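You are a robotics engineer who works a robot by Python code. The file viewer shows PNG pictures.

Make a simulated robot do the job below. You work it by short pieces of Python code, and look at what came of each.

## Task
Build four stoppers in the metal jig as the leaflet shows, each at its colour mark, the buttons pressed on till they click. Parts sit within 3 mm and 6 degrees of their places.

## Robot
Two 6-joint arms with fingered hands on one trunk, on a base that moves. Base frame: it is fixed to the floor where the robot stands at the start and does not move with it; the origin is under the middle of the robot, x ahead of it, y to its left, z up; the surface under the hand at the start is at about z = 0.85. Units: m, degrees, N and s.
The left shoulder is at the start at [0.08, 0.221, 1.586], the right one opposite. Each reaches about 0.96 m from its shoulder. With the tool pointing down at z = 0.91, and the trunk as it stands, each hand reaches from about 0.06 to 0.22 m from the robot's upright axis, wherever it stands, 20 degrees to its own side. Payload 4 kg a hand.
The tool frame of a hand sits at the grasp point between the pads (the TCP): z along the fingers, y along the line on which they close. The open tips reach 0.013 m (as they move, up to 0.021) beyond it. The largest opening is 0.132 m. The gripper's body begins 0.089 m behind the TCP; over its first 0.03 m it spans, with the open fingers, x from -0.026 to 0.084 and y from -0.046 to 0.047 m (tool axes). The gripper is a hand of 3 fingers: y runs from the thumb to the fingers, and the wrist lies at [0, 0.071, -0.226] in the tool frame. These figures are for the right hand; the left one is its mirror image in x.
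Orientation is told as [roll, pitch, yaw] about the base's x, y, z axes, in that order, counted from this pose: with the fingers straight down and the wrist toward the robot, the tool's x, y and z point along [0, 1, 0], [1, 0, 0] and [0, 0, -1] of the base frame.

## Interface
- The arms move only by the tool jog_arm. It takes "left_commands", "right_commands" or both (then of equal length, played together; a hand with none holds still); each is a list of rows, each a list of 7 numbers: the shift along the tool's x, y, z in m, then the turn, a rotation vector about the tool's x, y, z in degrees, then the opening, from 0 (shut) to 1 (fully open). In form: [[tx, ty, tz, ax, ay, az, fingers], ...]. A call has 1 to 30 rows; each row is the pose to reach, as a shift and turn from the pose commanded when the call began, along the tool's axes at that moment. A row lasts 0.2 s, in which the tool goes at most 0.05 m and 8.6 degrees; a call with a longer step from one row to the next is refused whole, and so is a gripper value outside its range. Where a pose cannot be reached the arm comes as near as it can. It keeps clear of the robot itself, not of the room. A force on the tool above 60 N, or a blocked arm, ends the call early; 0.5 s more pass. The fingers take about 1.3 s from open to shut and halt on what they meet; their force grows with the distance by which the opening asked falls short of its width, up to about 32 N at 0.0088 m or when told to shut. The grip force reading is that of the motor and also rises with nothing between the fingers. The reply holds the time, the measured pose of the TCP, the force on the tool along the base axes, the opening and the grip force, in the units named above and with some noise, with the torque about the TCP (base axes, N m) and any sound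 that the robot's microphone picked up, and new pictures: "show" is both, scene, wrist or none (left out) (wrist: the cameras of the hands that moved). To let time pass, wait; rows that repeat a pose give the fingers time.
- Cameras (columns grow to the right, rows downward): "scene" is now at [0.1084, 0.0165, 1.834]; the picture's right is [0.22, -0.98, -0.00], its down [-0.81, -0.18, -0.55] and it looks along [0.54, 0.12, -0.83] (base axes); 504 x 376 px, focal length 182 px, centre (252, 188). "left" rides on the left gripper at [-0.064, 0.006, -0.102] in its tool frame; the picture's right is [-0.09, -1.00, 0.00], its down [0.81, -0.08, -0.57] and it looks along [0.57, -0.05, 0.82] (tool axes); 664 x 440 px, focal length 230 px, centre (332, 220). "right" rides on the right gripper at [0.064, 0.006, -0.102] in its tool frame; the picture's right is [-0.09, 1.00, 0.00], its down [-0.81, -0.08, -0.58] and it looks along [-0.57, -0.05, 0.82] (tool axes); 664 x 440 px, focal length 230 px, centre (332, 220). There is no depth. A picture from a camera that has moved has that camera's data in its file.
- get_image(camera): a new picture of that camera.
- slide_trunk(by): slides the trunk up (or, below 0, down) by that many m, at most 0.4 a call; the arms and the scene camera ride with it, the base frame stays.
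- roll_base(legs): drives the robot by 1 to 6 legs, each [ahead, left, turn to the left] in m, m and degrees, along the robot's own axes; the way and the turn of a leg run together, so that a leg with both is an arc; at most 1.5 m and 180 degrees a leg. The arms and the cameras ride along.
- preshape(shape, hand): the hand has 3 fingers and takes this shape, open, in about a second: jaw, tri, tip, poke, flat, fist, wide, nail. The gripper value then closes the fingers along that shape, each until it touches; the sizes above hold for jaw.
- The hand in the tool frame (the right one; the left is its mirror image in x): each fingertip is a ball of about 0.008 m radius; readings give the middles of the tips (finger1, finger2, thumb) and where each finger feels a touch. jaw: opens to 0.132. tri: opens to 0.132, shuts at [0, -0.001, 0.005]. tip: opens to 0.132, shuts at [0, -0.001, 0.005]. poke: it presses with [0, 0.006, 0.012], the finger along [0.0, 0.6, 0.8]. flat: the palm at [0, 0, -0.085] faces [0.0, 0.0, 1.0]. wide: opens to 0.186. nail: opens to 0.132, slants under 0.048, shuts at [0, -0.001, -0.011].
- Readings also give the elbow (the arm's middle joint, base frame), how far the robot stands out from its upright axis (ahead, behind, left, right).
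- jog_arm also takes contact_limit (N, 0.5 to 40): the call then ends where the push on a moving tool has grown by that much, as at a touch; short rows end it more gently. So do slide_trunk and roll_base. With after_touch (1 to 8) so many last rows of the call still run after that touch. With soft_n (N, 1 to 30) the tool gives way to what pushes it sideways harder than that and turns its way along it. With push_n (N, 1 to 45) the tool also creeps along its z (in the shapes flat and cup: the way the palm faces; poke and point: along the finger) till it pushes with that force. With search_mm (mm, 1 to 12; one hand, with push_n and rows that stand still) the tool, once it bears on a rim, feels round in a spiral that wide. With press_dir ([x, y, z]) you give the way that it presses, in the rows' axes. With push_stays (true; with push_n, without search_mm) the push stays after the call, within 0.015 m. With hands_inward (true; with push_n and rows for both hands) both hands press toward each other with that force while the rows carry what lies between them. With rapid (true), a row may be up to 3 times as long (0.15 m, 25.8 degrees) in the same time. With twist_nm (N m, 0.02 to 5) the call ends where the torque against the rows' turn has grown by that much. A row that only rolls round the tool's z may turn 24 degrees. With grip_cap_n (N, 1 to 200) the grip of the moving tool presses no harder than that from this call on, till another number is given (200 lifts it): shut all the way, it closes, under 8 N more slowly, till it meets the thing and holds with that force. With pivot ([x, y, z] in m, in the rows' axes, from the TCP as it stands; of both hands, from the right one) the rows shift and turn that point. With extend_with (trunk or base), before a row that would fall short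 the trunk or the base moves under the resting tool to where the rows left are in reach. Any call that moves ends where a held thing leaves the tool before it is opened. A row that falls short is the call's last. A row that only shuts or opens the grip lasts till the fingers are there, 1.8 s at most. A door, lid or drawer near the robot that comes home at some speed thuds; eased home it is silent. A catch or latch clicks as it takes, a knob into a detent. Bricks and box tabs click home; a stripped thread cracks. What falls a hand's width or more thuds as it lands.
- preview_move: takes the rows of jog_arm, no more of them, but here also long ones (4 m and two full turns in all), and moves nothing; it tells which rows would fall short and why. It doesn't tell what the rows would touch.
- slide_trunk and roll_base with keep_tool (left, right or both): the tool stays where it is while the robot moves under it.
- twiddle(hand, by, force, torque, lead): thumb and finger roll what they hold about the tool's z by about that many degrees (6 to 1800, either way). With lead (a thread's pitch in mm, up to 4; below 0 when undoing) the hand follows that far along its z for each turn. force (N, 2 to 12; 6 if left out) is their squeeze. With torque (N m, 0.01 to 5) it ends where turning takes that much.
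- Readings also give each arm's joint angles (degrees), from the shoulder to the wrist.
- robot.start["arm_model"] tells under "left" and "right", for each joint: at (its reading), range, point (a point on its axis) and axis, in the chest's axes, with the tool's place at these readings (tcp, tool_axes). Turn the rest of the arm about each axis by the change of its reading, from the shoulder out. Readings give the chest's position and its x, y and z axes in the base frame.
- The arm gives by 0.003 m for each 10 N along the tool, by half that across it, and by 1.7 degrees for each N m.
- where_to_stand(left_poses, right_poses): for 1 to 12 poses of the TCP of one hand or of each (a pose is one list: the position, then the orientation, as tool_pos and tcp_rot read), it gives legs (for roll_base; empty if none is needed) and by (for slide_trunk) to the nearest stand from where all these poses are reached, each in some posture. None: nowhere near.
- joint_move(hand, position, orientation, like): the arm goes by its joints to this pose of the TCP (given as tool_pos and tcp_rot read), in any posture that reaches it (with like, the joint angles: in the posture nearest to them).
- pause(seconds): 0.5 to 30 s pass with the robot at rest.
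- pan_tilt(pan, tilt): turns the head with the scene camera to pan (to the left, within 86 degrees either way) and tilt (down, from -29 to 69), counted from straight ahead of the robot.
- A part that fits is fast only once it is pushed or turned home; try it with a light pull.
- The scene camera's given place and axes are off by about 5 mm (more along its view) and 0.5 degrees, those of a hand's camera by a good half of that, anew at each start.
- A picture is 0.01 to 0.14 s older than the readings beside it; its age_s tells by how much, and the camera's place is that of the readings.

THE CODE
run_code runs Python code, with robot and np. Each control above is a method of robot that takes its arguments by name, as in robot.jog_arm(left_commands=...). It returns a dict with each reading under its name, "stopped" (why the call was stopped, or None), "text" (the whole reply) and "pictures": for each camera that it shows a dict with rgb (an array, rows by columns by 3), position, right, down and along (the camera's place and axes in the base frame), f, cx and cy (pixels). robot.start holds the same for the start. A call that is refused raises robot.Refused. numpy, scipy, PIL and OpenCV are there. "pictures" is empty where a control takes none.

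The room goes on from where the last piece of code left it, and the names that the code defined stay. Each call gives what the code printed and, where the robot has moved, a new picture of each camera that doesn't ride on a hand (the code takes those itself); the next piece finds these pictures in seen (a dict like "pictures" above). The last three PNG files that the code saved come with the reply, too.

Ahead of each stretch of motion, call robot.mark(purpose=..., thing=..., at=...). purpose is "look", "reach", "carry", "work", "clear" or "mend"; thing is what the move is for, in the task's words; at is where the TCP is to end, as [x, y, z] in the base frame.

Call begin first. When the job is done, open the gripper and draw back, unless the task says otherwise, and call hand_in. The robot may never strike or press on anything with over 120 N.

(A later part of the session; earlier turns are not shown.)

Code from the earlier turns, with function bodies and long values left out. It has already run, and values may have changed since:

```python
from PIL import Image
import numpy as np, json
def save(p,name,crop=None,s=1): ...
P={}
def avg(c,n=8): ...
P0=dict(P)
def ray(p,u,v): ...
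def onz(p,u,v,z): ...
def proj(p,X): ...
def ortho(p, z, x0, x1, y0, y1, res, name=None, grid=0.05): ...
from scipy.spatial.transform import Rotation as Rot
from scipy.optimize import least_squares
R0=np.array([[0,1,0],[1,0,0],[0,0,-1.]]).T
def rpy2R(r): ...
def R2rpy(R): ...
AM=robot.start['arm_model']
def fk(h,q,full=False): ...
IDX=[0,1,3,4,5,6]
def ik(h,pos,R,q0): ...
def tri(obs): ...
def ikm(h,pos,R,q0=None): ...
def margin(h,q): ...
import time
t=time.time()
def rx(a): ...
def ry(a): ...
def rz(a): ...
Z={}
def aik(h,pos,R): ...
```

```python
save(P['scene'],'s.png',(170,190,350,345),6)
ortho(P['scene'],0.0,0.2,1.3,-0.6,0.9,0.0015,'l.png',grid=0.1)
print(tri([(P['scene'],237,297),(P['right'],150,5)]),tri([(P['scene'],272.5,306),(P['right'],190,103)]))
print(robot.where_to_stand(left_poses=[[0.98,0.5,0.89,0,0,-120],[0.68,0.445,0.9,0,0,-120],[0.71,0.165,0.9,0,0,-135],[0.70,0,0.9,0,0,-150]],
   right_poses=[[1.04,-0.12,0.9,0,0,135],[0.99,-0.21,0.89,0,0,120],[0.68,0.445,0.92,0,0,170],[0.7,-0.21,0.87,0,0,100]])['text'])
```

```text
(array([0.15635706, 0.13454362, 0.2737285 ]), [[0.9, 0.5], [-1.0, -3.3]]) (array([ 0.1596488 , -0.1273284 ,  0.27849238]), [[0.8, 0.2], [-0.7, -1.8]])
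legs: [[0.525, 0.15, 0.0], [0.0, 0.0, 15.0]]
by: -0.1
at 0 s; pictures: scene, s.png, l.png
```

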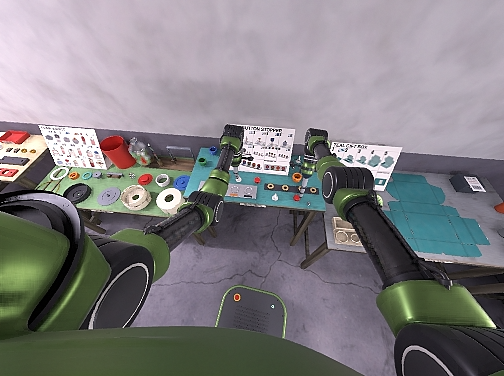

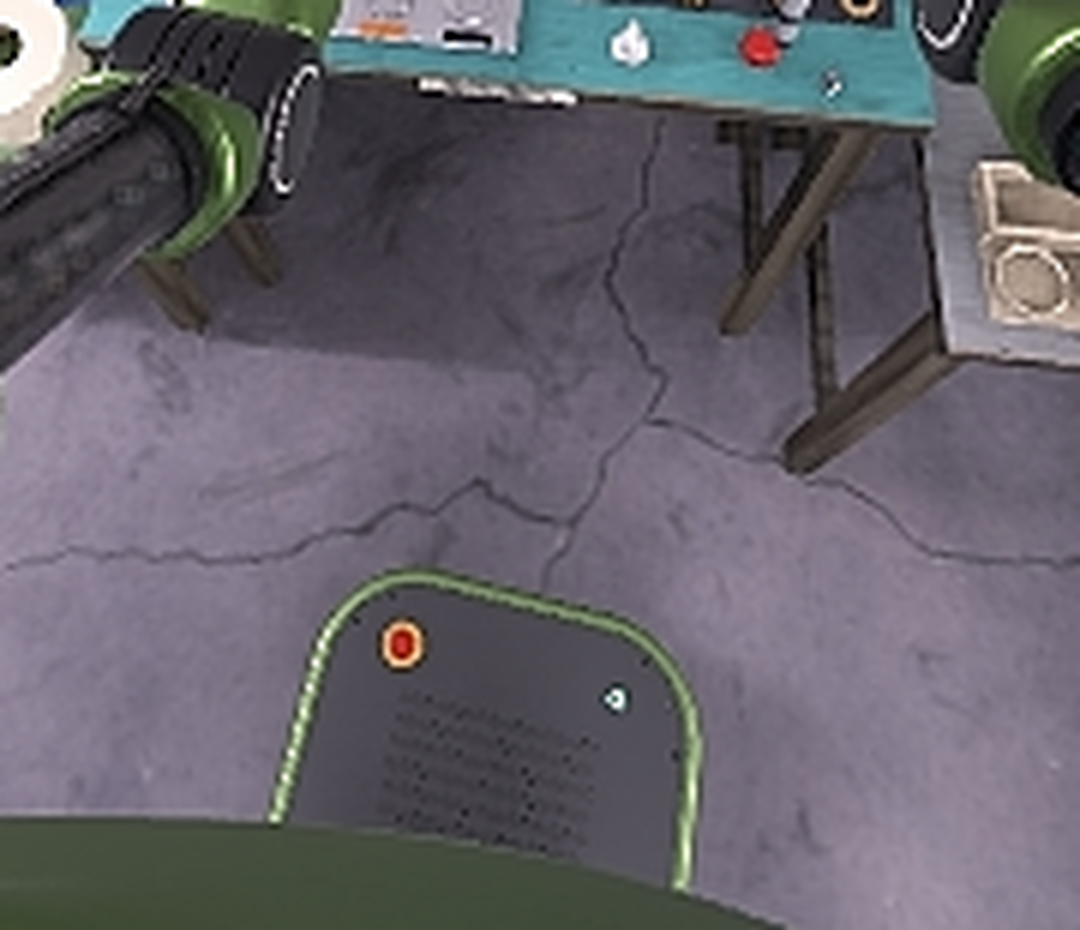

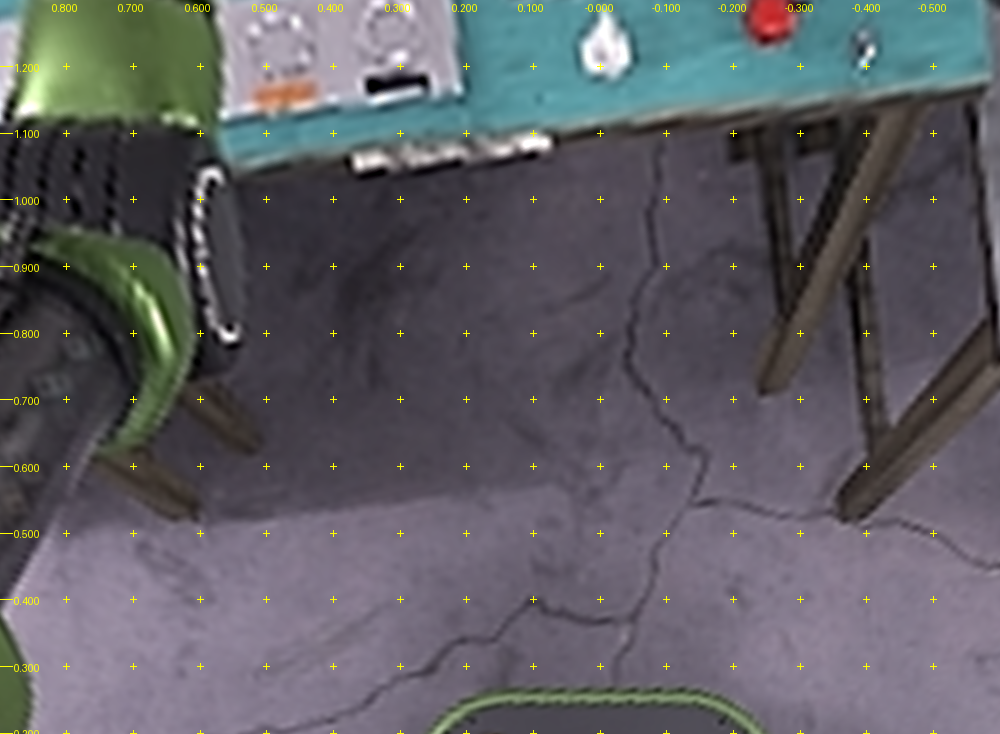

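```python
def ws(**k):
    return robot.where_to_stand(**k)['text'].replace('\n',' ')
print(ws(right_poses=[[1.04,-0.12,0.9,0,0,140],[0.68,0.445,0.92,0,0,175]]))
print(ws(right_poses=[[1.04,-0.12,0.9,0,0,140]]))
print(ws(right_poses=[[0.68,0.445,0.92,0,0,175]]))
print(ws(right_poses=[[0.99,-0.21,0.89,0,0,120],[0.68,0.445,0.92,0,0,175]]))
print(ws(left_poses=[[0.98,0.5,0.89,0,0,-120],[0.71,0.165,0.9,0,0,-150]]))
def qat(h,pos,yaw,base,cz):
    Rb=rz(np.radians(base[2])); p=Rb.T@(np.array(pos)-[base[0],base[1],cz])-[0.005,0,0]
    return aik(h,p,Rb.T@rpy2R([0,0,yaw]))
T=[('right',[1.04,-0.12,0.89]),('right',[1.04,-0.12,0.98]),('right',[0.99,-0.21,0.89]),('right',[0.955,-0.092,0.875]),('right',[0.785,0.043,0.87]),('right',[0.81,-0.237,0.87]),('right',[0.70,-0.21,0.875]),('right',[0.68,0.445,0.92]),('right',[0.68,0.445,1.0]),('right',[0.71,0.165,0.87]),('right',[0.71,0.165,1.0]),
('left',[0.98,0.5,0.89]),('left',[0.865,0.54,0.89]),('left',[0.68,0.445,0.87]),('left',[0.68,0.445,1.0]),('left',[0.71,0.165,0.9]),('left',[0.807,0.128,0.87]),('left',[0.785,0.043,0.87])]
for base,cz in [((0.36,0.17,6),1.47),((0.33,0.17,6),1.43)]:
    print(base,cz)
    for h,p in T:
        sg=1 if h=='right' else -1
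        s=''
        for yaw in range(75,211,15):
            q=qat(h,p,sg*yaw,base,cz)
            s+=('   -' if q is None or margin(h,q)<0 else '%4.0f'%margin(h,q))
        print('%6s %-22s'%(h,p),s)
print(list(range(75,211,15)))
```

```text
legs: [[0.45, 0.15, 0.0]] by: -0.2
legs: [[0.375, 0.0, 0.0]] by: -0.3
legs: [[0.15, 0.3, 0.0]] by: -0.3
legs: [[0.45, 0.15, 0.0]] by: -0.2
legs: [[0.375, 0.075, 0.0]] by: -0.2
(0.36, 0.17, 6) 1.47
 right [1.04, -0.12, 0.89]      22  29  37  45  41  23   2   3  23  41
 right [1.04, -0.12, 0.98]       9  17  25  33  33  18   1   1  18  34
 right [0.99, -0.21, 0.89]      23  31  40  45  28   9   -  16  34  45
 right [0.955, -0.092, 0.875]   14  22  31  40  42  25   5   0  20  38
 right [0.785, 0.043, 0.87]      -   4  13  22  32  37  34  14   -  15
 right [0.81, -0.237, 0.87]     23  33  42  33  14   -  12  31  43  34
 right [0.7, -0.21, 0.875]      24  32  30  29   8   0  23  30  32  27
 right [0.68, 0.445, 0.92]       -   -   -   -   5  13  21  29  37  35
 right [0.68, 0.445, 1.0]        -   -   -   -   -   3  11  19  27  29
 right [0.71, 0.165, 0.87]       -   -   -   6  15  25  35  35  28   7
 right [0.71, 0.165, 1.0]        -   -   -   -   -   8  17  16  14   3
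  left [0.98, 0.5, 0.89]        22  29  37  45  37  19   -   6  26  44
  left [0.865, 0.54, 0.89]      17  25  34  43  27   9   -  15  33  40
  left [0.68, 0.445, 0.87]       8  18  28  30  28  24   0   9  28  29
  left [0.68, 0.445, 1.0]        -   1  11  10   8   7   -   5   7   9
  left [0.71, 0.165, 0.9]        -   -   -   5  14  23  33  37  23   3
  left [0.807, 0.128, 0.87]      -   1   8  15  24  33  42  37  19   -
  left [0.785, 0.043, 0.87]      -   1   7  13  21  30  38  47  31  11
(0.33, 0.17, 6) 1.43
 right [1.04, -0.12, 0.89]      21  27  34  42  39  22   2   2  21  39
 right [1.04, -0.12, 0.98]       8  16  23  30  32  17   1   0  17  32
 right [0.99, -0.21, 0.89]      20  28  36  43  27   9   -  13  31  42
 right [0.955, -0.092, 0.875]   11  19  27  36  39  23   4   -  18  35
 right [0.785, 0.043, 0.87]      -   0   9  18  28  34  28  10   -  14
 right [0.81, -0.237, 0.87]     18  27  36  32  15   -   8  26  39  30
 right [0.7, -0.21, 0.875]      17  27  27  26  10   -  16  26  28  24
 right [0.68, 0.445, 0.92]       -   -   -   -   3  10  18  27  34  29
 right [0.68, 0.445, 1.0]        -   -   -   -   -   1   9  17  24  24
 right [0.71, 0.165, 0.87]       -   -   -   4  13  23  32  31  21   1
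 right [0.71, 0.165, 1.0]        -   -   -   -   -   5  13  14  13   -
  left [0.98, 0.5, 0.89]        20  27  34  42  36  18   -   5  24  41
  left [0.865, 0.54, 0.89]      13  21  30  38  26   9   -  12  29  36
  left [0.68, 0.445, 0.87]       3  12  22  27  25  22   1   6  24  25
  left [0.68, 0.445, 1.0]        -   -   4   9   7   6   -   2   6   8
  left [0.71, 0.165, 0.9]        -   -   -   2  11  20  29  33  17   -
  left [0.807, 0.128, 0.87]      -   -   5  13  22  30  39  32  14   -
  left [0.785, 0.043, 0.87]      -   -   4  11  19  27  36  42  25   7
[75, 90, 105, 120, 135, 150, 165, 180, 195, 210]
at 0 s; pictures: scene
```

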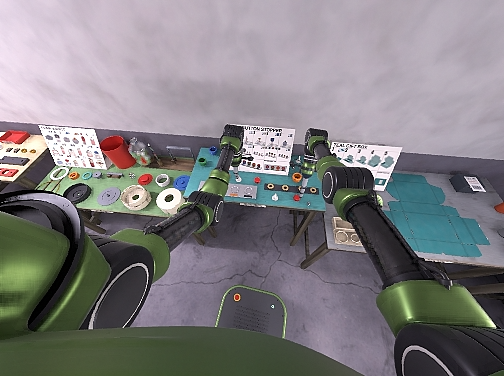

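```python
r=robot.get_image(camera='left'); print(r.keys())
print([robot.get_image(camera='left')['pictures']['left']['position'].tolist() for i in range(4)])
ST=dict(robot.start)
def upd(r):
    for k,v in r.items():
        if k not in('pictures','text'): ST[k]=v
    return r
def meas(h): return np.array(ST[h+'_tool_pos']),rpy2R(ST[h+'_tcp_rot'])
CMD={h:meas(h) for h in ['left','right']}
GR={'left':1.0,'right':1.0}
def chest(): return np.array(ST['chest position']),np.array(ST['chest axes']).T
def qof(h,p,R):
    c,A=chest(); return aik(h,A.T@(p-c),A.T@R)
def poseof(h,q):
    c,A=chest(); p,R=fk(h,q); return c+A@p,A@R
def torows(h,poses,gs):
    p0,Rc=CMD[h]; rows=[]
    for (p,R),g in zip(poses,gs):
        rows.append([*(Rc.T@(p-p0)).tolist(),*np.degrees(Rot.from_matrix(Rc.T@R).as_rotvec()).tolist(),float(np.clip(g,0,1))])
    return rows
def steps(h,poses):
    ps=[CMD[h]]+list(poses)
    return (max(np.linalg.norm(a[0]-b[0]) for a,b in zip(ps,ps[1:])),
            max(np.degrees(Rot.from_matrix(a[1].T@b[1]).magnitude()) for a,b in zip(ps,ps[1:])))
def ease(n,a=0.3):
    t=(np.arange(n*20)+.5)/(n*20); v=np.minimum(1,np.minimum(t,1-t)/a); v=np.sin(v*np.pi/2)
    s=np.cumsum(v); s/=s[-1]; return s[19::20]
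def brief(r):
    s='t=%.1f stopped=%s'%(r['time_s'],r['stopped'])
    for h in ['left','right']:
        if h+'_tool_pos' in r:
            s+='\n %s pos %s rot %s F %s gap %s grip %s'%(h,r[h+'_tool_pos'],r[h+'_tcp_rot'],r[h+'_wrist_force'],r[h+'_finger_gap'],r[h+'_grip_force'])
    known=('time_s','left_','right_','trunk','robot x','stands','chest','head')
    for l in r['text'].split('\n'):
        if not l.startswith(known) or 'touch' in l or 'mean' in l: s+='\n  | '+l
    print(s)
base=(0.38,0.16,6); Rb=rz(np.radians(6))
goal={'left':([0.75,0.36,1.15],[0,0,-125]),'right':([0.78,-0.05,1.15],[0,0,122])}
PL={}
for h in goal:
    p=Rb.T@(np.array(goal[h][0])-[.38,.16,0]); R=Rb.T@rpy2R(goal[h][1])
    q1=qof(h,p,R); q0=qof(h,*CMD[h]); print(h,p.round(3),q0.round(1),q1.round(1))
    pa,Ra=poseof(h,q0); dp=CMD[h][0]-pa
    PL[h]=[poseof(h,q0+(q1-q0)*s) for s in ease(22,.22)]
    print(steps(h,PL[h]),dp, np.array([x[0] for x in PL[h]])[::3].round(3).tolist())
print(robot.preview_move(left_commands=torows('left',PL['left'],[1]*22),right_commands=torows('right',PL['right'],[1]*22))['text'])
```

```text
dict_keys(['stopped', 'text', 'taken', 'pictures'])
[[0.6861, 0.1569, 1.1823], [0.6861, 0.1569, 1.1823], [0.6861, 0.1569, 1.1823], [0.6861, 0.1569, 1.1823]]
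left [0.389 0.16  1.15 ] [-1.000e-01  3.760e+01  0.000e+00  6.020e+01  0.000e+00 -1.092e+02
  1.000e-01] [ -23.4   -8.     0.   133.   -39.9 -105.9 -125.5]
(np.float64(0.024774513013708577), np.float64(7.672127101374302)) [-1.48666377e-05 -1.01194218e-04  1.34138551e-05] [[0.727, 0.218, 1.09], [0.71, 0.185, 1.089], [0.67, 0.146, 1.09], [0.615, 0.119, 1.094], [0.55, 0.11, 1.101], [0.483, 0.119, 1.115], [0.419, 0.145, 1.137], [0.39, 0.161, 1.15]]
Traceback (most recent call last):
  File "code10", line 43, in <module>
    q1=qof(h,p,R); q0=qof(h,*CMD[h]); print(h,p.round(3),q0.round(1),q1.round(1))
                                                         ^^^^^^^^
AttributeError: 'NoneType' object has no attribute 'round'
at 0 s; pictures: none, as the robot has not moved
```

```python
np.set_printoptions(suppress=True,precision=4,linewidth=160)
goal={'left':([0.77,0.38,1.14],[0,0,-122]),'right':([0.80,-0.08,1.14],[0,0,120])}
PL={}
for h in goal:
    p=Rb.T@(np.array(goal[h][0])-[.38,.16,0]); R=Rb.T@rpy2R(goal[h][1])
    q1=qof(h,p,R); q0=np.array(ST[h+'_joint angles']); print(h,p.round(3),q0.round(1),q1.round(1))
    pa,Ra=poseof(h,q0); dp=CMD[h][0]-pa; dR=CMD[h][1]@Ra.T
    PL[h]=[]
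    for s in ease(21,.22):
        pp,RR=poseof(h,q0+(q1-q0)*s)
        PL[h].append((pp+dp*(1-s),Rot.from_rotvec(Rot.from_matrix(dR).as_rotvec()*(1-s)).as_matrix()@RR))
    print(steps(h,PL[h]),dp, np.array([x[0] for x in PL[h]])[::3].round(3).tolist())
print(robot.preview_move(left_commands=torows('left',PL['left'],[1]*21),right_commands=torows('right',PL['right'],[1]*21))['text'])
CAM={'left':dict(t=np.array([-0.064,0.006,-0.102])),'right':dict(t=np.array([0.064,0.006,-0.102]))}
for h in CAM:
    p,R=meas(h); c=P0[h]
    CAM[h]['t']=R.T@(c['position']-p); CAM[h]['R']=R.T@np.stack([c['right'],c['down'],c['along']],1); print(CAM[h])
def camat(h,p,R):
    M=R@CAM[h]['R']; return dict(position=p+R@CAM[h]['t'],right=M[:,0],down=M[:,1],along=M[:,2],f=230.2,cx=332.,cy=220.)
LF=np.array([[0.852,0.361,.85],[0.894,-0.059,.85],[1.045,-0.044,1.11],[1.003,0.376,1.11]])
for h in goal: print(h,proj(camat(h,np.array(goal[h][0]),rpy2R(goal[h][1])),LF).round(0).tolist())
```

```text
left [0.411 0.178 1.14 ] [   0.    36.5    0.    62.7    0.  -110.4    0. ] [ -18.9   -6.1    0.   129.3  -39.  -103.7 -125.3]
(np.float64(0.024413666397466924), np.float64(7.7861430422586215)) [ 0.005  -0.0009 -0.0032] [[0.727, 0.218, 1.09], [0.709, 0.189, 1.089], [0.669, 0.155, 1.09], [0.614, 0.134, 1.093], [0.55, 0.13, 1.1], [0.484, 0.144, 1.113], [0.426, 0.171, 1.134]]
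right [ 0.393 -0.283  1.14 ] [  -9.2   60.9    0.    15.1    6.5 -115.3    9.9] [  -0.5   -9.2    0.   132.2  -37.1 -101.3 -128.2]
(np.float64(0.03651494535016736), np.float64(7.5230660463001024)) [ 0.0049 -0.0007 -0.0047] [[0.676, -0.114, 1.086], [0.69, -0.119, 1.063], [0.681, -0.131, 1.048], [0.643, -0.153, 1.047], [0.58, -0.185, 1.059], [0.499, -0.227, 1.086], [0.416, -0.272, 1.128]]
every row is in reach
left fingertips at the last pose, as now bent (base frame): [[0.356, 0.129, 1.135], [0.375, 0.114, 1.135], [0.458, 0.239, 1.137]]
right fingertips at the last pose, as now bent (base frame): [[0.348, -0.221, 1.137], [0.37, -0.211, 1.137], [0.42, -0.352, 1.139]]
{'t': array([-0.0637,  0.0072, -0.1005]), 'R': array([[-0.0933,  0.8149,  0.572 ],
       [-0.9957, -0.0764, -0.0534],
       [ 0.0002, -0.5743,  0.8185]])}
{'t': array([ 0.0648,  0.004 , -0.1027]), 'R': array([[-0.0929, -0.8143, -0.573 ],
       [ 0.9957, -0.0759, -0.0535],
       [-0.    , -0.5755,  0.8178]])}
left [[344.0, 160.0], [187.0, 255.0], [183.0, 415.0], [421.0, 350.0]]
right [[510.0, 228.0], [322.0, 167.0], [277.0, 359.0], [543.0, 400.0]]
at 0 s; pictures: scene
```

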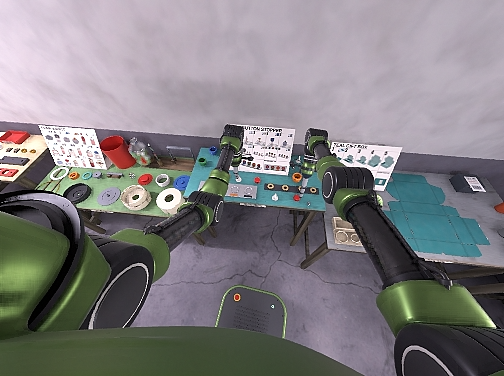

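```python
robot.mark(purpose='reach',thing='first stem, from a stand at the table',at=[0.77,0.38,1.14])
r=upd(robot.jog_arm(left_commands=torows('left',PL['left'],[1]*21),right_commands=torows('right',PL['right'],[1]*21)))
print(r['text'])
ok=r['stopped'] is None
if ok:
    # the way and the turn run together: give the chord in the mid-turn axes
    d=rz(np.radians(-3))@np.array([0.38,0.162,0])
    r=upd(robot.roll_base(legs=[[float(d[0]),float(d[1]),6.0]]))
    print(r['text'])
    for c in ['left','right']: P[c]=avg(c,4)
    for c in ['left','right']:
        Image.fromarray(P[c]['rgb']).rotate(180).resize((1328,880),Image.BICUBIC).save(c[0]+'.png')
```

```text
time_s: 5.5
left_tool_pos: [0.413, 0.1774, 1.14]
left_tcp_rot: [0.3, 0.5, -128.0]
left_wrist_force: [-0.3, -0.2, 0.1]
left_wrist_torque: [0.01, -0.01, 0.02]
left_finger_gap: 0.1319
left_grip_force: 0.1
left_shape: jaw
left_fingertips: [[-0.0124, 0.0744, 0.0047], [0.0125, 0.0739, 0.0048], [0.0004, -0.0748, 0.0048]]
left_joint angles: [-19.1, -6.5, 0.0, 129.8, -39.1, -103.7, -125.1]
left_elbow: [0.0748, 0.2238, 1.2071]
right_tool_pos: [0.3897, -0.2845, 1.1435]
right_tcp_rot: [-0.4, 0.2, 114.0]
right_wrist_force: [-0.2, 0.3, 0.5]
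right_wrist_torque: [-0.02, 0.01, 0.01]
right_finger_gap: 0.1316
right_grip_force: 0.2
right_shape: jaw
right_fingertips: [[0.0114, 0.073, 0.0047], [-0.0115, 0.0737, 0.0052], [0.0001, -0.0753, 0.0035]]
right_joint angles: [-0.5, -9.8, 0.0, 133.7, -37.1, -102.0, -128.5]
right_elbow: [0.0562, -0.2205, 1.2068]
left joints allow a turn about the tool's z of: [50.0, -20.0]
right joints allow a turn about the tool's z of: [20.0, -40.0]
trunk travel left (down, up): [-0.839, 0.001]
robot x, y, heading: [0.0007, -0.0024, -0.1]
stands out: [0.473, 0.29, 0.312, 0.366]
chest position: [0.0006, -0.0012, 1.5853]
chest axes: [[1.0, 0.0, -0.0013], [0.0, 1.0, 0.0002], [0.0013, -0.0002, 1.0]]
head pan, tilt: [12.6, 56.1]
time_s: 8.9
left_tool_pos: [0.766, 0.383, 1.138]
left_tcp_rot: [0.2, 0.4, -122.1]
left_wrist_force: [0.3, 0.0, 0.5]
left_wrist_torque: [0.01, 0.01, 0.03]
left_finger_gap: 0.1319
left_grip_force: 0.0
left_shape: jaw
left_fingertips: [[-0.0124, 0.0744, 0.0047], [0.0125, 0.0739, 0.0048], [0.0004, -0.0748, 0.0048]]
left_joint angles: [-19.2, -6.6, 0.0, 129.7, -39.1, -103.7, -125.0]
left_elbow: [0.427, 0.392, 1.2072]
right_tool_pos: [0.7912, -0.0765, 1.1436]
right_tcp_rot: [-0.4, 0.1, 120.0]
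right_wrist_force: [-0.3, 0.7, 0.2]
right_wrist_torque: [-0.03, 0.0, -0.04]
right_finger_gap: 0.1316
right_grip_force: 0.0
right_shape: jaw
right_fingertips: [[0.0114, 0.073, 0.0047], [-0.0115, 0.0737, 0.0052], [0.0001, -0.0753, 0.0035]]
right_joint angles: [-0.4, -9.9, 0.0, 133.8, -37.1, -101.9, -128.5]
right_elbow: [0.4489, -0.0518, 1.2103]
trunk travel left (down, up): [-0.839, 0.001]
robot x, y, heading: [0.3738, 0.1606, 6.3]
stands out: [0.473, 0.29, 0.312, 0.367]
chest position: [0.3778, 0.1623, 1.586]
chest axes: [[0.9946, 0.104, -0.0009], [-0.104, 0.9946, 0.0002], [0.001, -0.0001, 1.0]]
head pan, tilt: [12.6, 56.1]
at 9 s; pictures: scene, l.png, r.png
```

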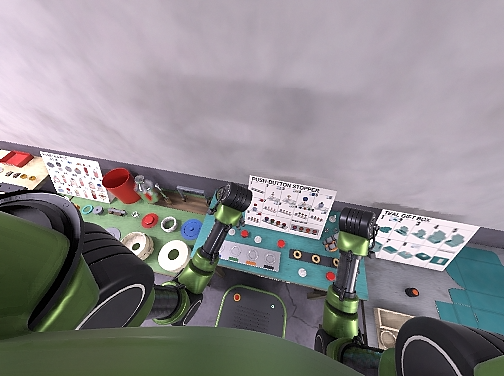

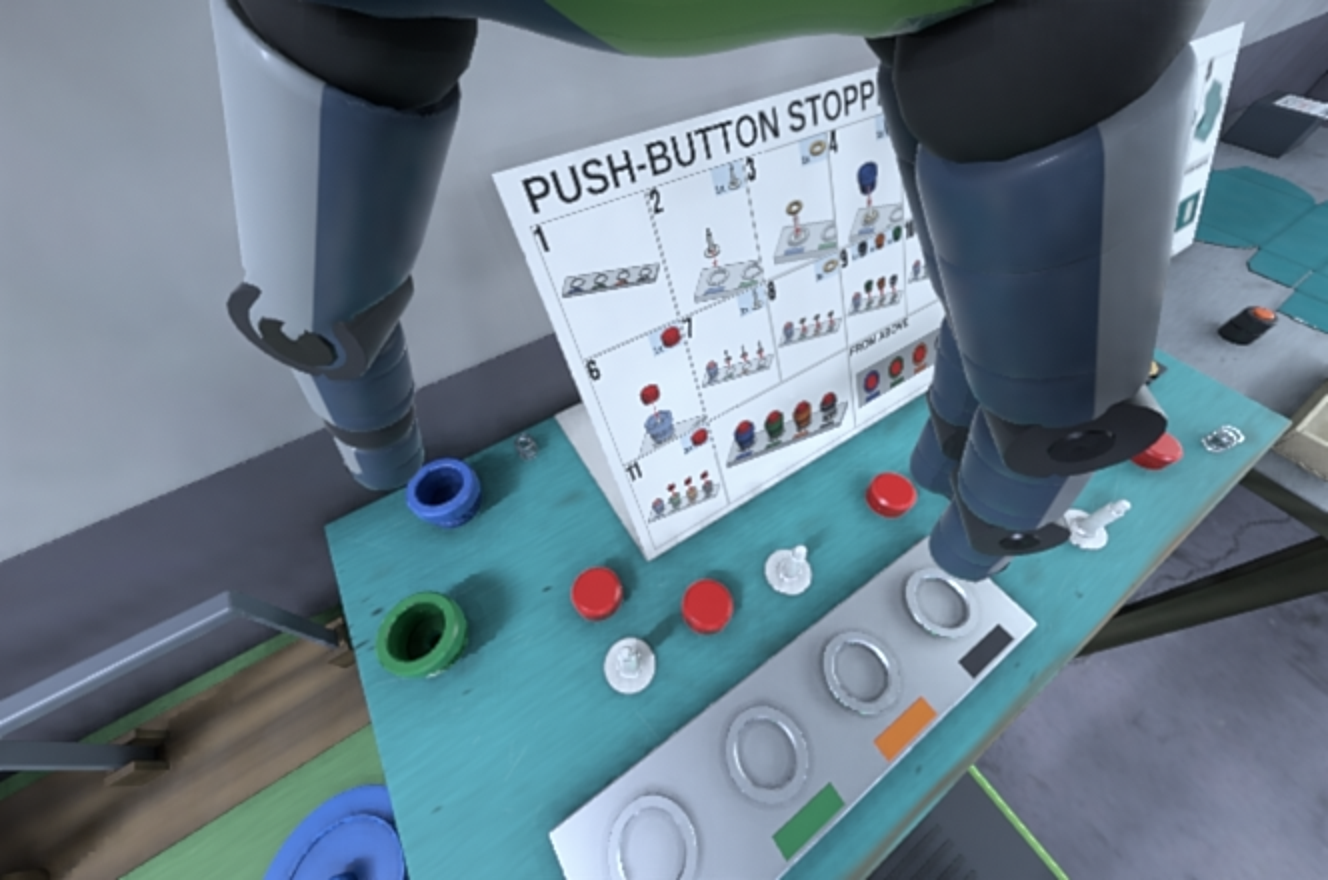

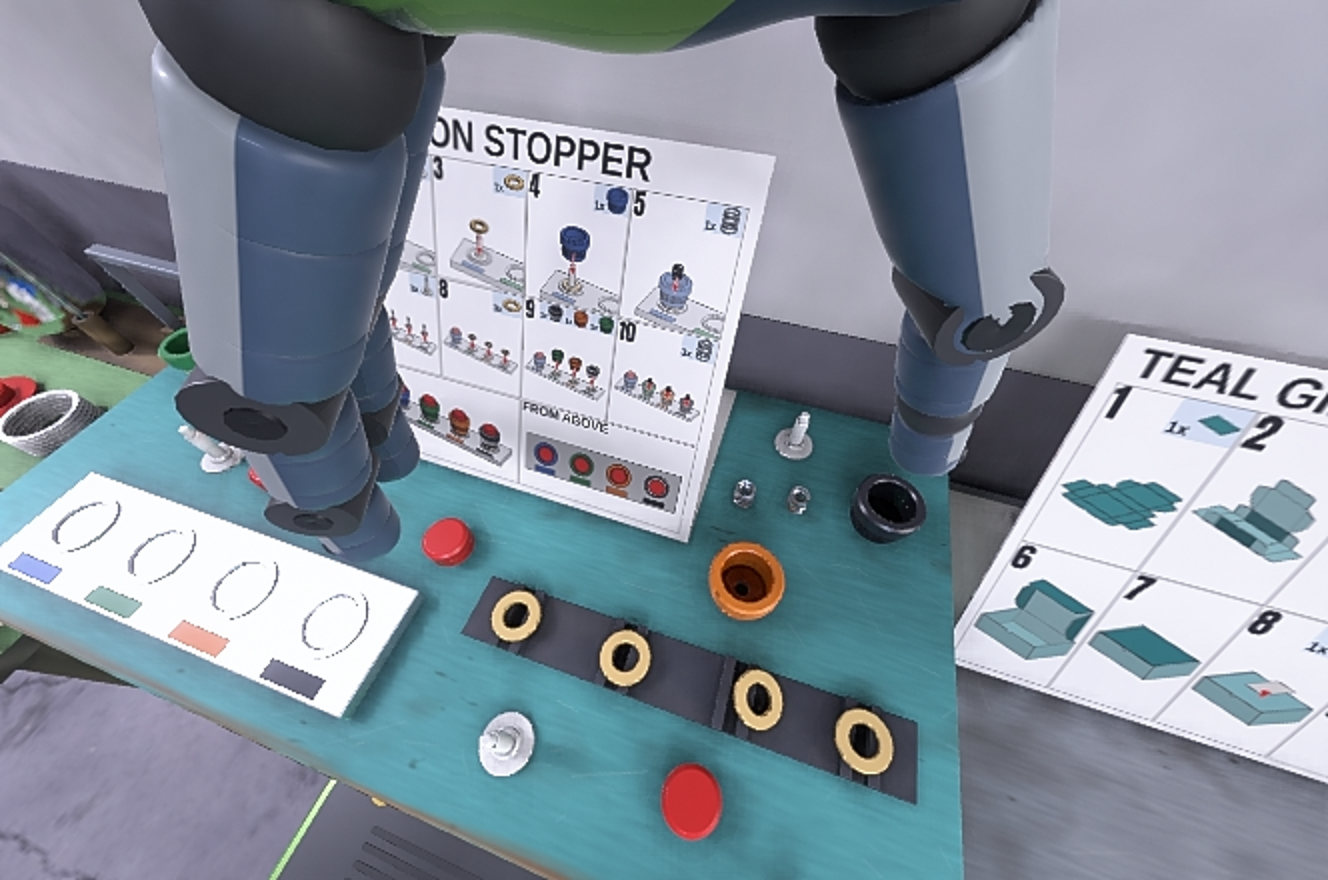

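```python
P1={c:avg(c,8) for c in ['left','right','scene']}
for h in CAM:
    p,R=meas(h); c=P1[h]
    print(R.T@(c['position']-p), (R.T@np.stack([c['right'],c['down'],c['along']],1)).ravel())
im=Image.fromarray(P1['right']['rgb']).rotate(180).crop((200,70,400,280)); im.resize((1200,1260),Image.BICUBIC).save('s.png')
ortho(P1['left'],0.85,0.58,1.1,0.05,0.65,0.0005,'l.png')
ortho(P1['right'],0.85,0.6,1.13,-0.32,0.3,0.0005,'r.png')
```

```text
[-0.0633  0.0068 -0.1028] [-0.0938  0.8122  0.5758 -0.9956 -0.0761 -0.0549 -0.0008 -0.5784  0.8157]
[ 0.0661  0.0057 -0.1019] [-0.0947 -0.8152 -0.5713  0.9955 -0.0756 -0.0571  0.0033 -0.5743  0.8186]
at 9 s; pictures: s.png, l.png, r.png
```

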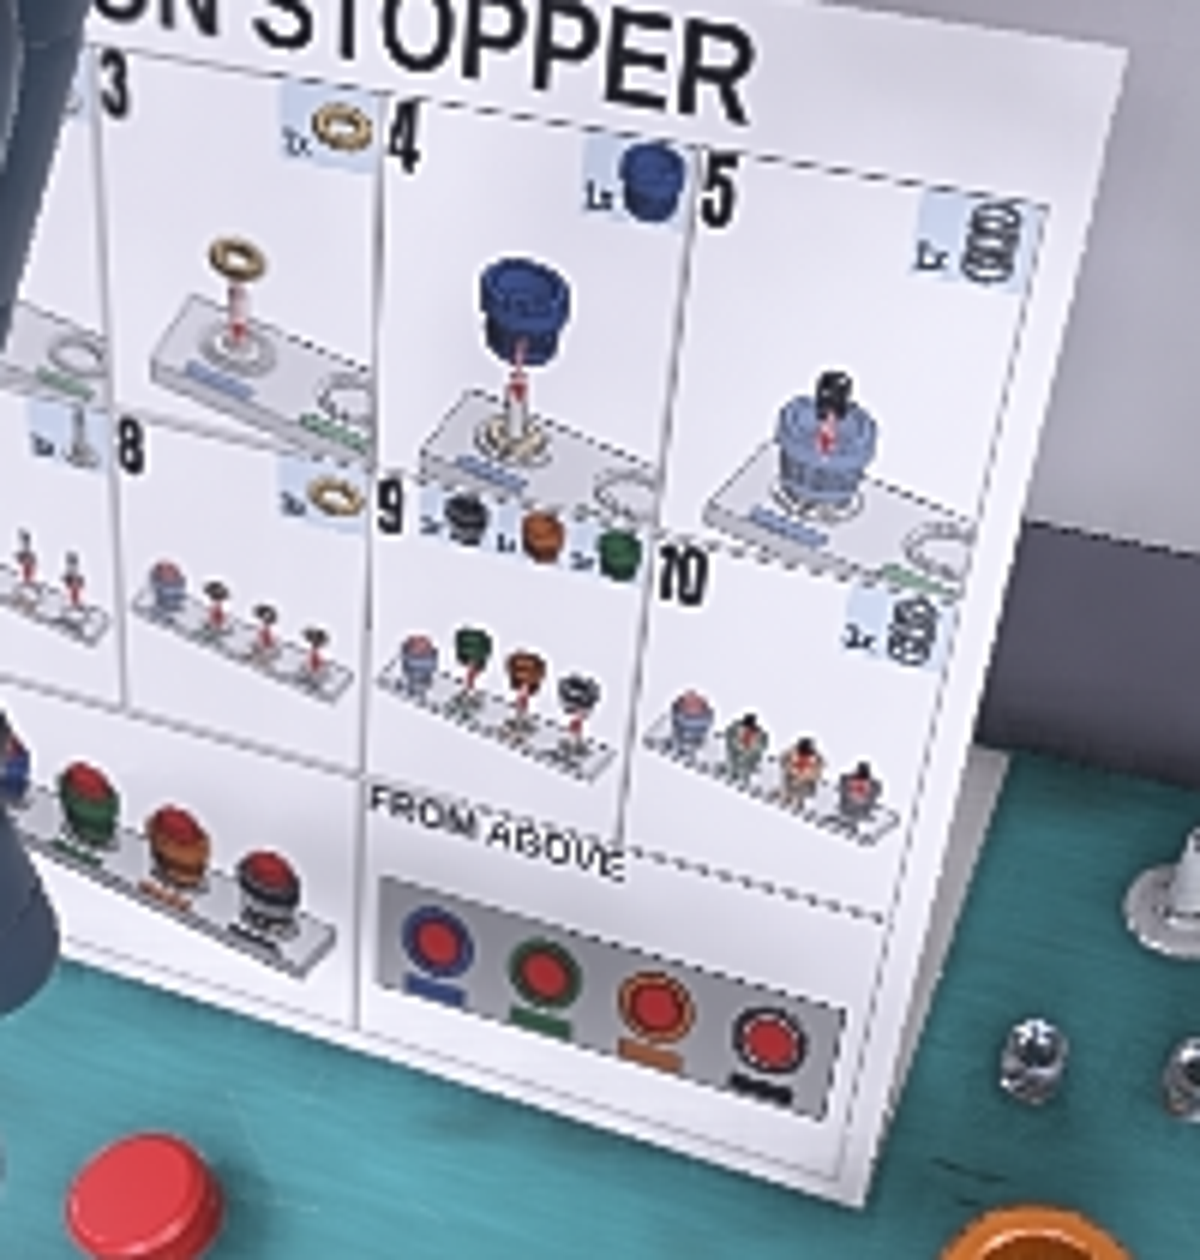

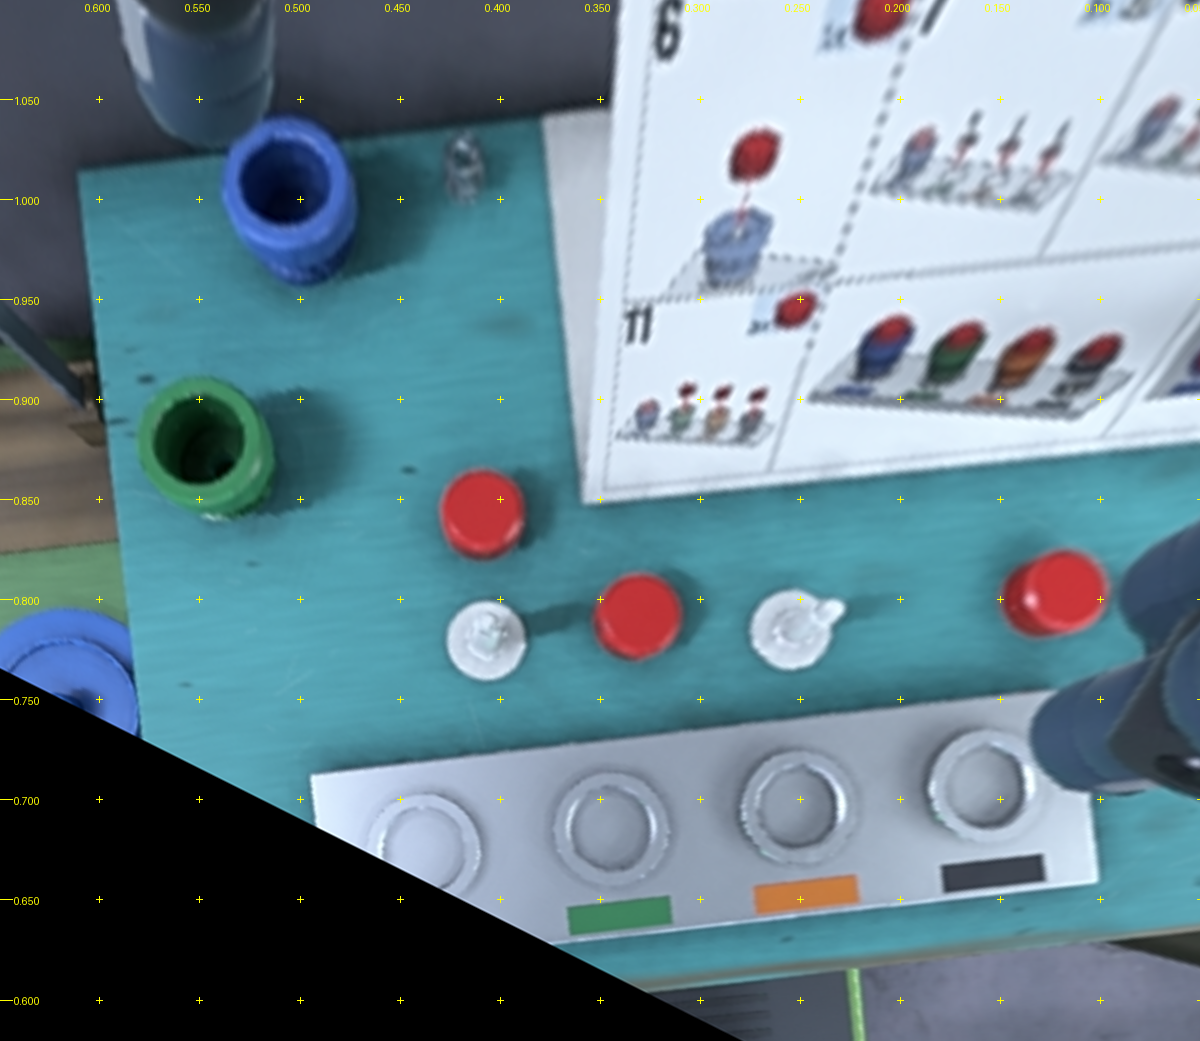

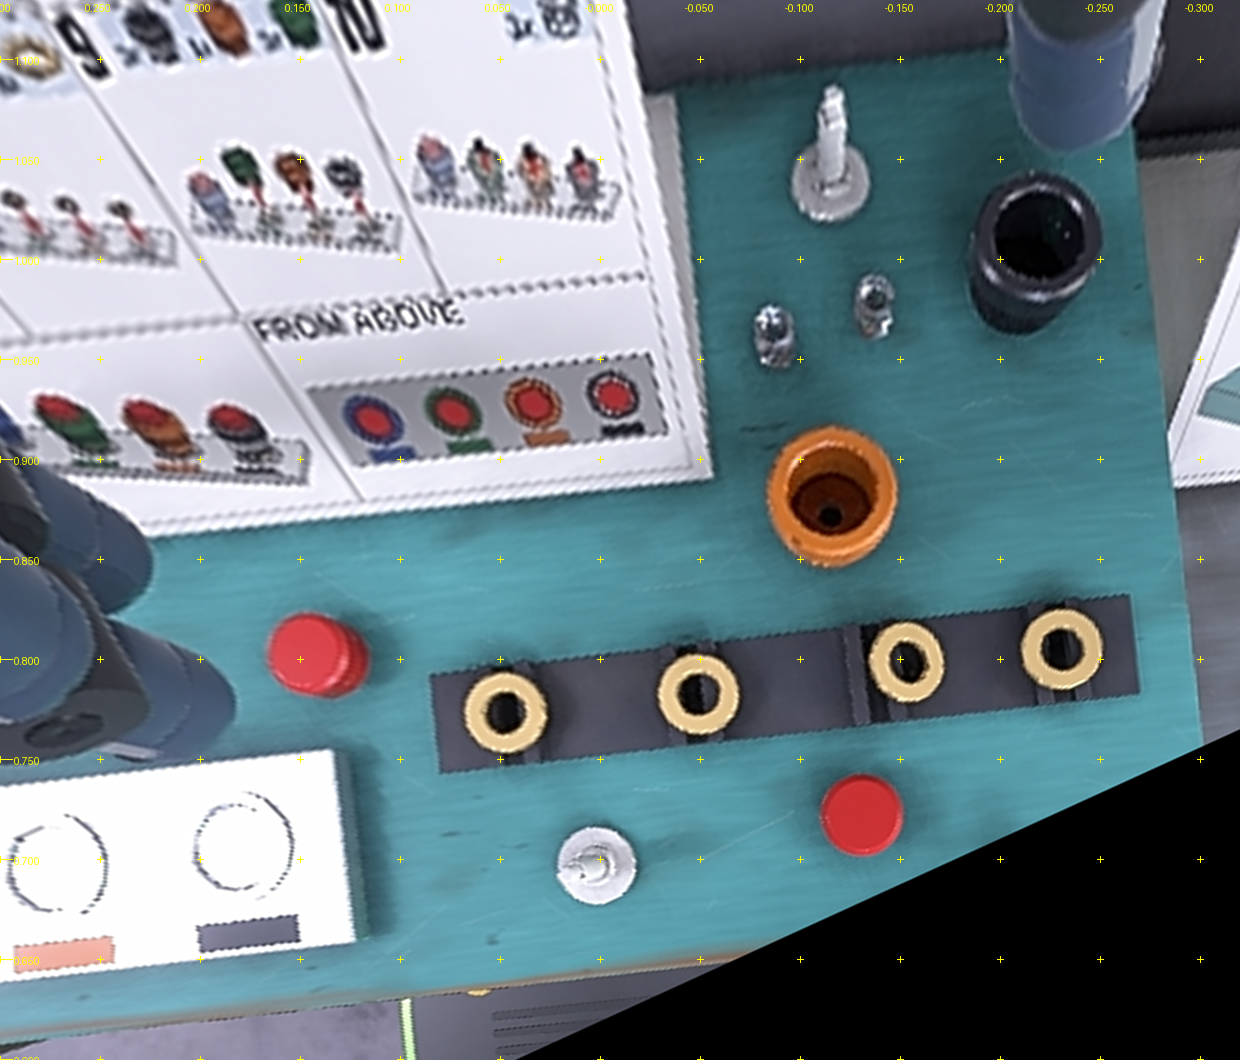

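```python
robot.mark(purpose='reach',thing='first stem',at=[0.766,0.383,1.03])
r=upd(robot.slide_trunk(by=-0.11)); print(r['text'])
P2={c:avg(c,8) for c in ['left','right','scene']}
for h in CAM:
    p,R=meas(h); c=P2[h]
    print(c['position']-P1[h]['position'],c['along']-P1[h]['along'])
    print(R.T@(c['position']-p), (R.T@np.stack([c['right'],c['down'],c['along']],1)).ravel())
for c in ['left','right']:
    Image.fromarray(P2[c]['rgb']).rotate(180).resize((1328,880),Image.BICUBIC).save(c[0]+'.png')
```

```text
time_s: 11.0
left_tool_pos: [0.7653, 0.3839, 1.0299]
left_tcp_rot: [0.2, 0.4, -122.2]
left_wrist_force: [0.1, 0.5, -0.2]
left_wrist_torque: [0.01, -0.03, -0.07]
left_finger_gap: 0.1319
left_grip_force: 0.0
left_shape: jaw
left_fingertips: [[-0.0124, 0.0744, 0.0047], [0.0125, 0.0739, 0.0048], [0.0004, -0.0748, 0.0048]]
left_joint angles: [-19.2, -6.7, 0.0, 129.5, -39.1, -103.5, -124.8]
left_elbow: [0.4275, 0.3944, 1.0981]
right_tool_pos: [0.7934, -0.0784, 1.0345]
right_tcp_rot: [-0.4, 0.1, 120.0]
right_wrist_force: [1.0, 0.4, 0.2]
right_wrist_torque: [0.0, 0.01, 0.02]
right_finger_gap: 0.1316
right_grip_force: 0.0
right_shape: jaw
right_fingertips: [[0.0114, 0.073, 0.0047], [-0.0115, 0.0737, 0.0052], [0.0001, -0.0753, 0.0035]]
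right_joint angles: [-0.4, -10.0, 0.0, 133.6, -37.0, -101.7, -128.4]
right_elbow: [0.4504, -0.0485, 1.1014]
trunk travel left (down, up): [-0.729, 0.111]
robot x, y, heading: [0.3737, 0.1606, 6.3]
stands out: [0.473, 0.29, 0.312, 0.367]
chest position: [0.3763, 0.1638, 1.4768]
chest axes: [[0.9946, 0.104, -0.0012], [-0.104, 0.9946, 0.0002], [0.0012, 0.0, 1.0]]
head pan, tilt: [12.6, 56.1]
[ 0.0002  0.0014 -0.1093] [-0.0004 -0.0013  0.0001]
[-0.0627  0.0061 -0.1016] [-0.0949  0.8119  0.5761 -0.9955 -0.0775 -0.0546  0.0003 -0.5787  0.8156]
[ 0.0011 -0.0008 -0.1106] [0.0005 0.0018 0.0008]
[ 0.0665  0.0072 -0.1004] [-0.0933 -0.8145 -0.5727  0.9956 -0.0748 -0.0558  0.0026 -0.5754  0.8178]
at 11 s; pictures: scene, l.png, r.png
```

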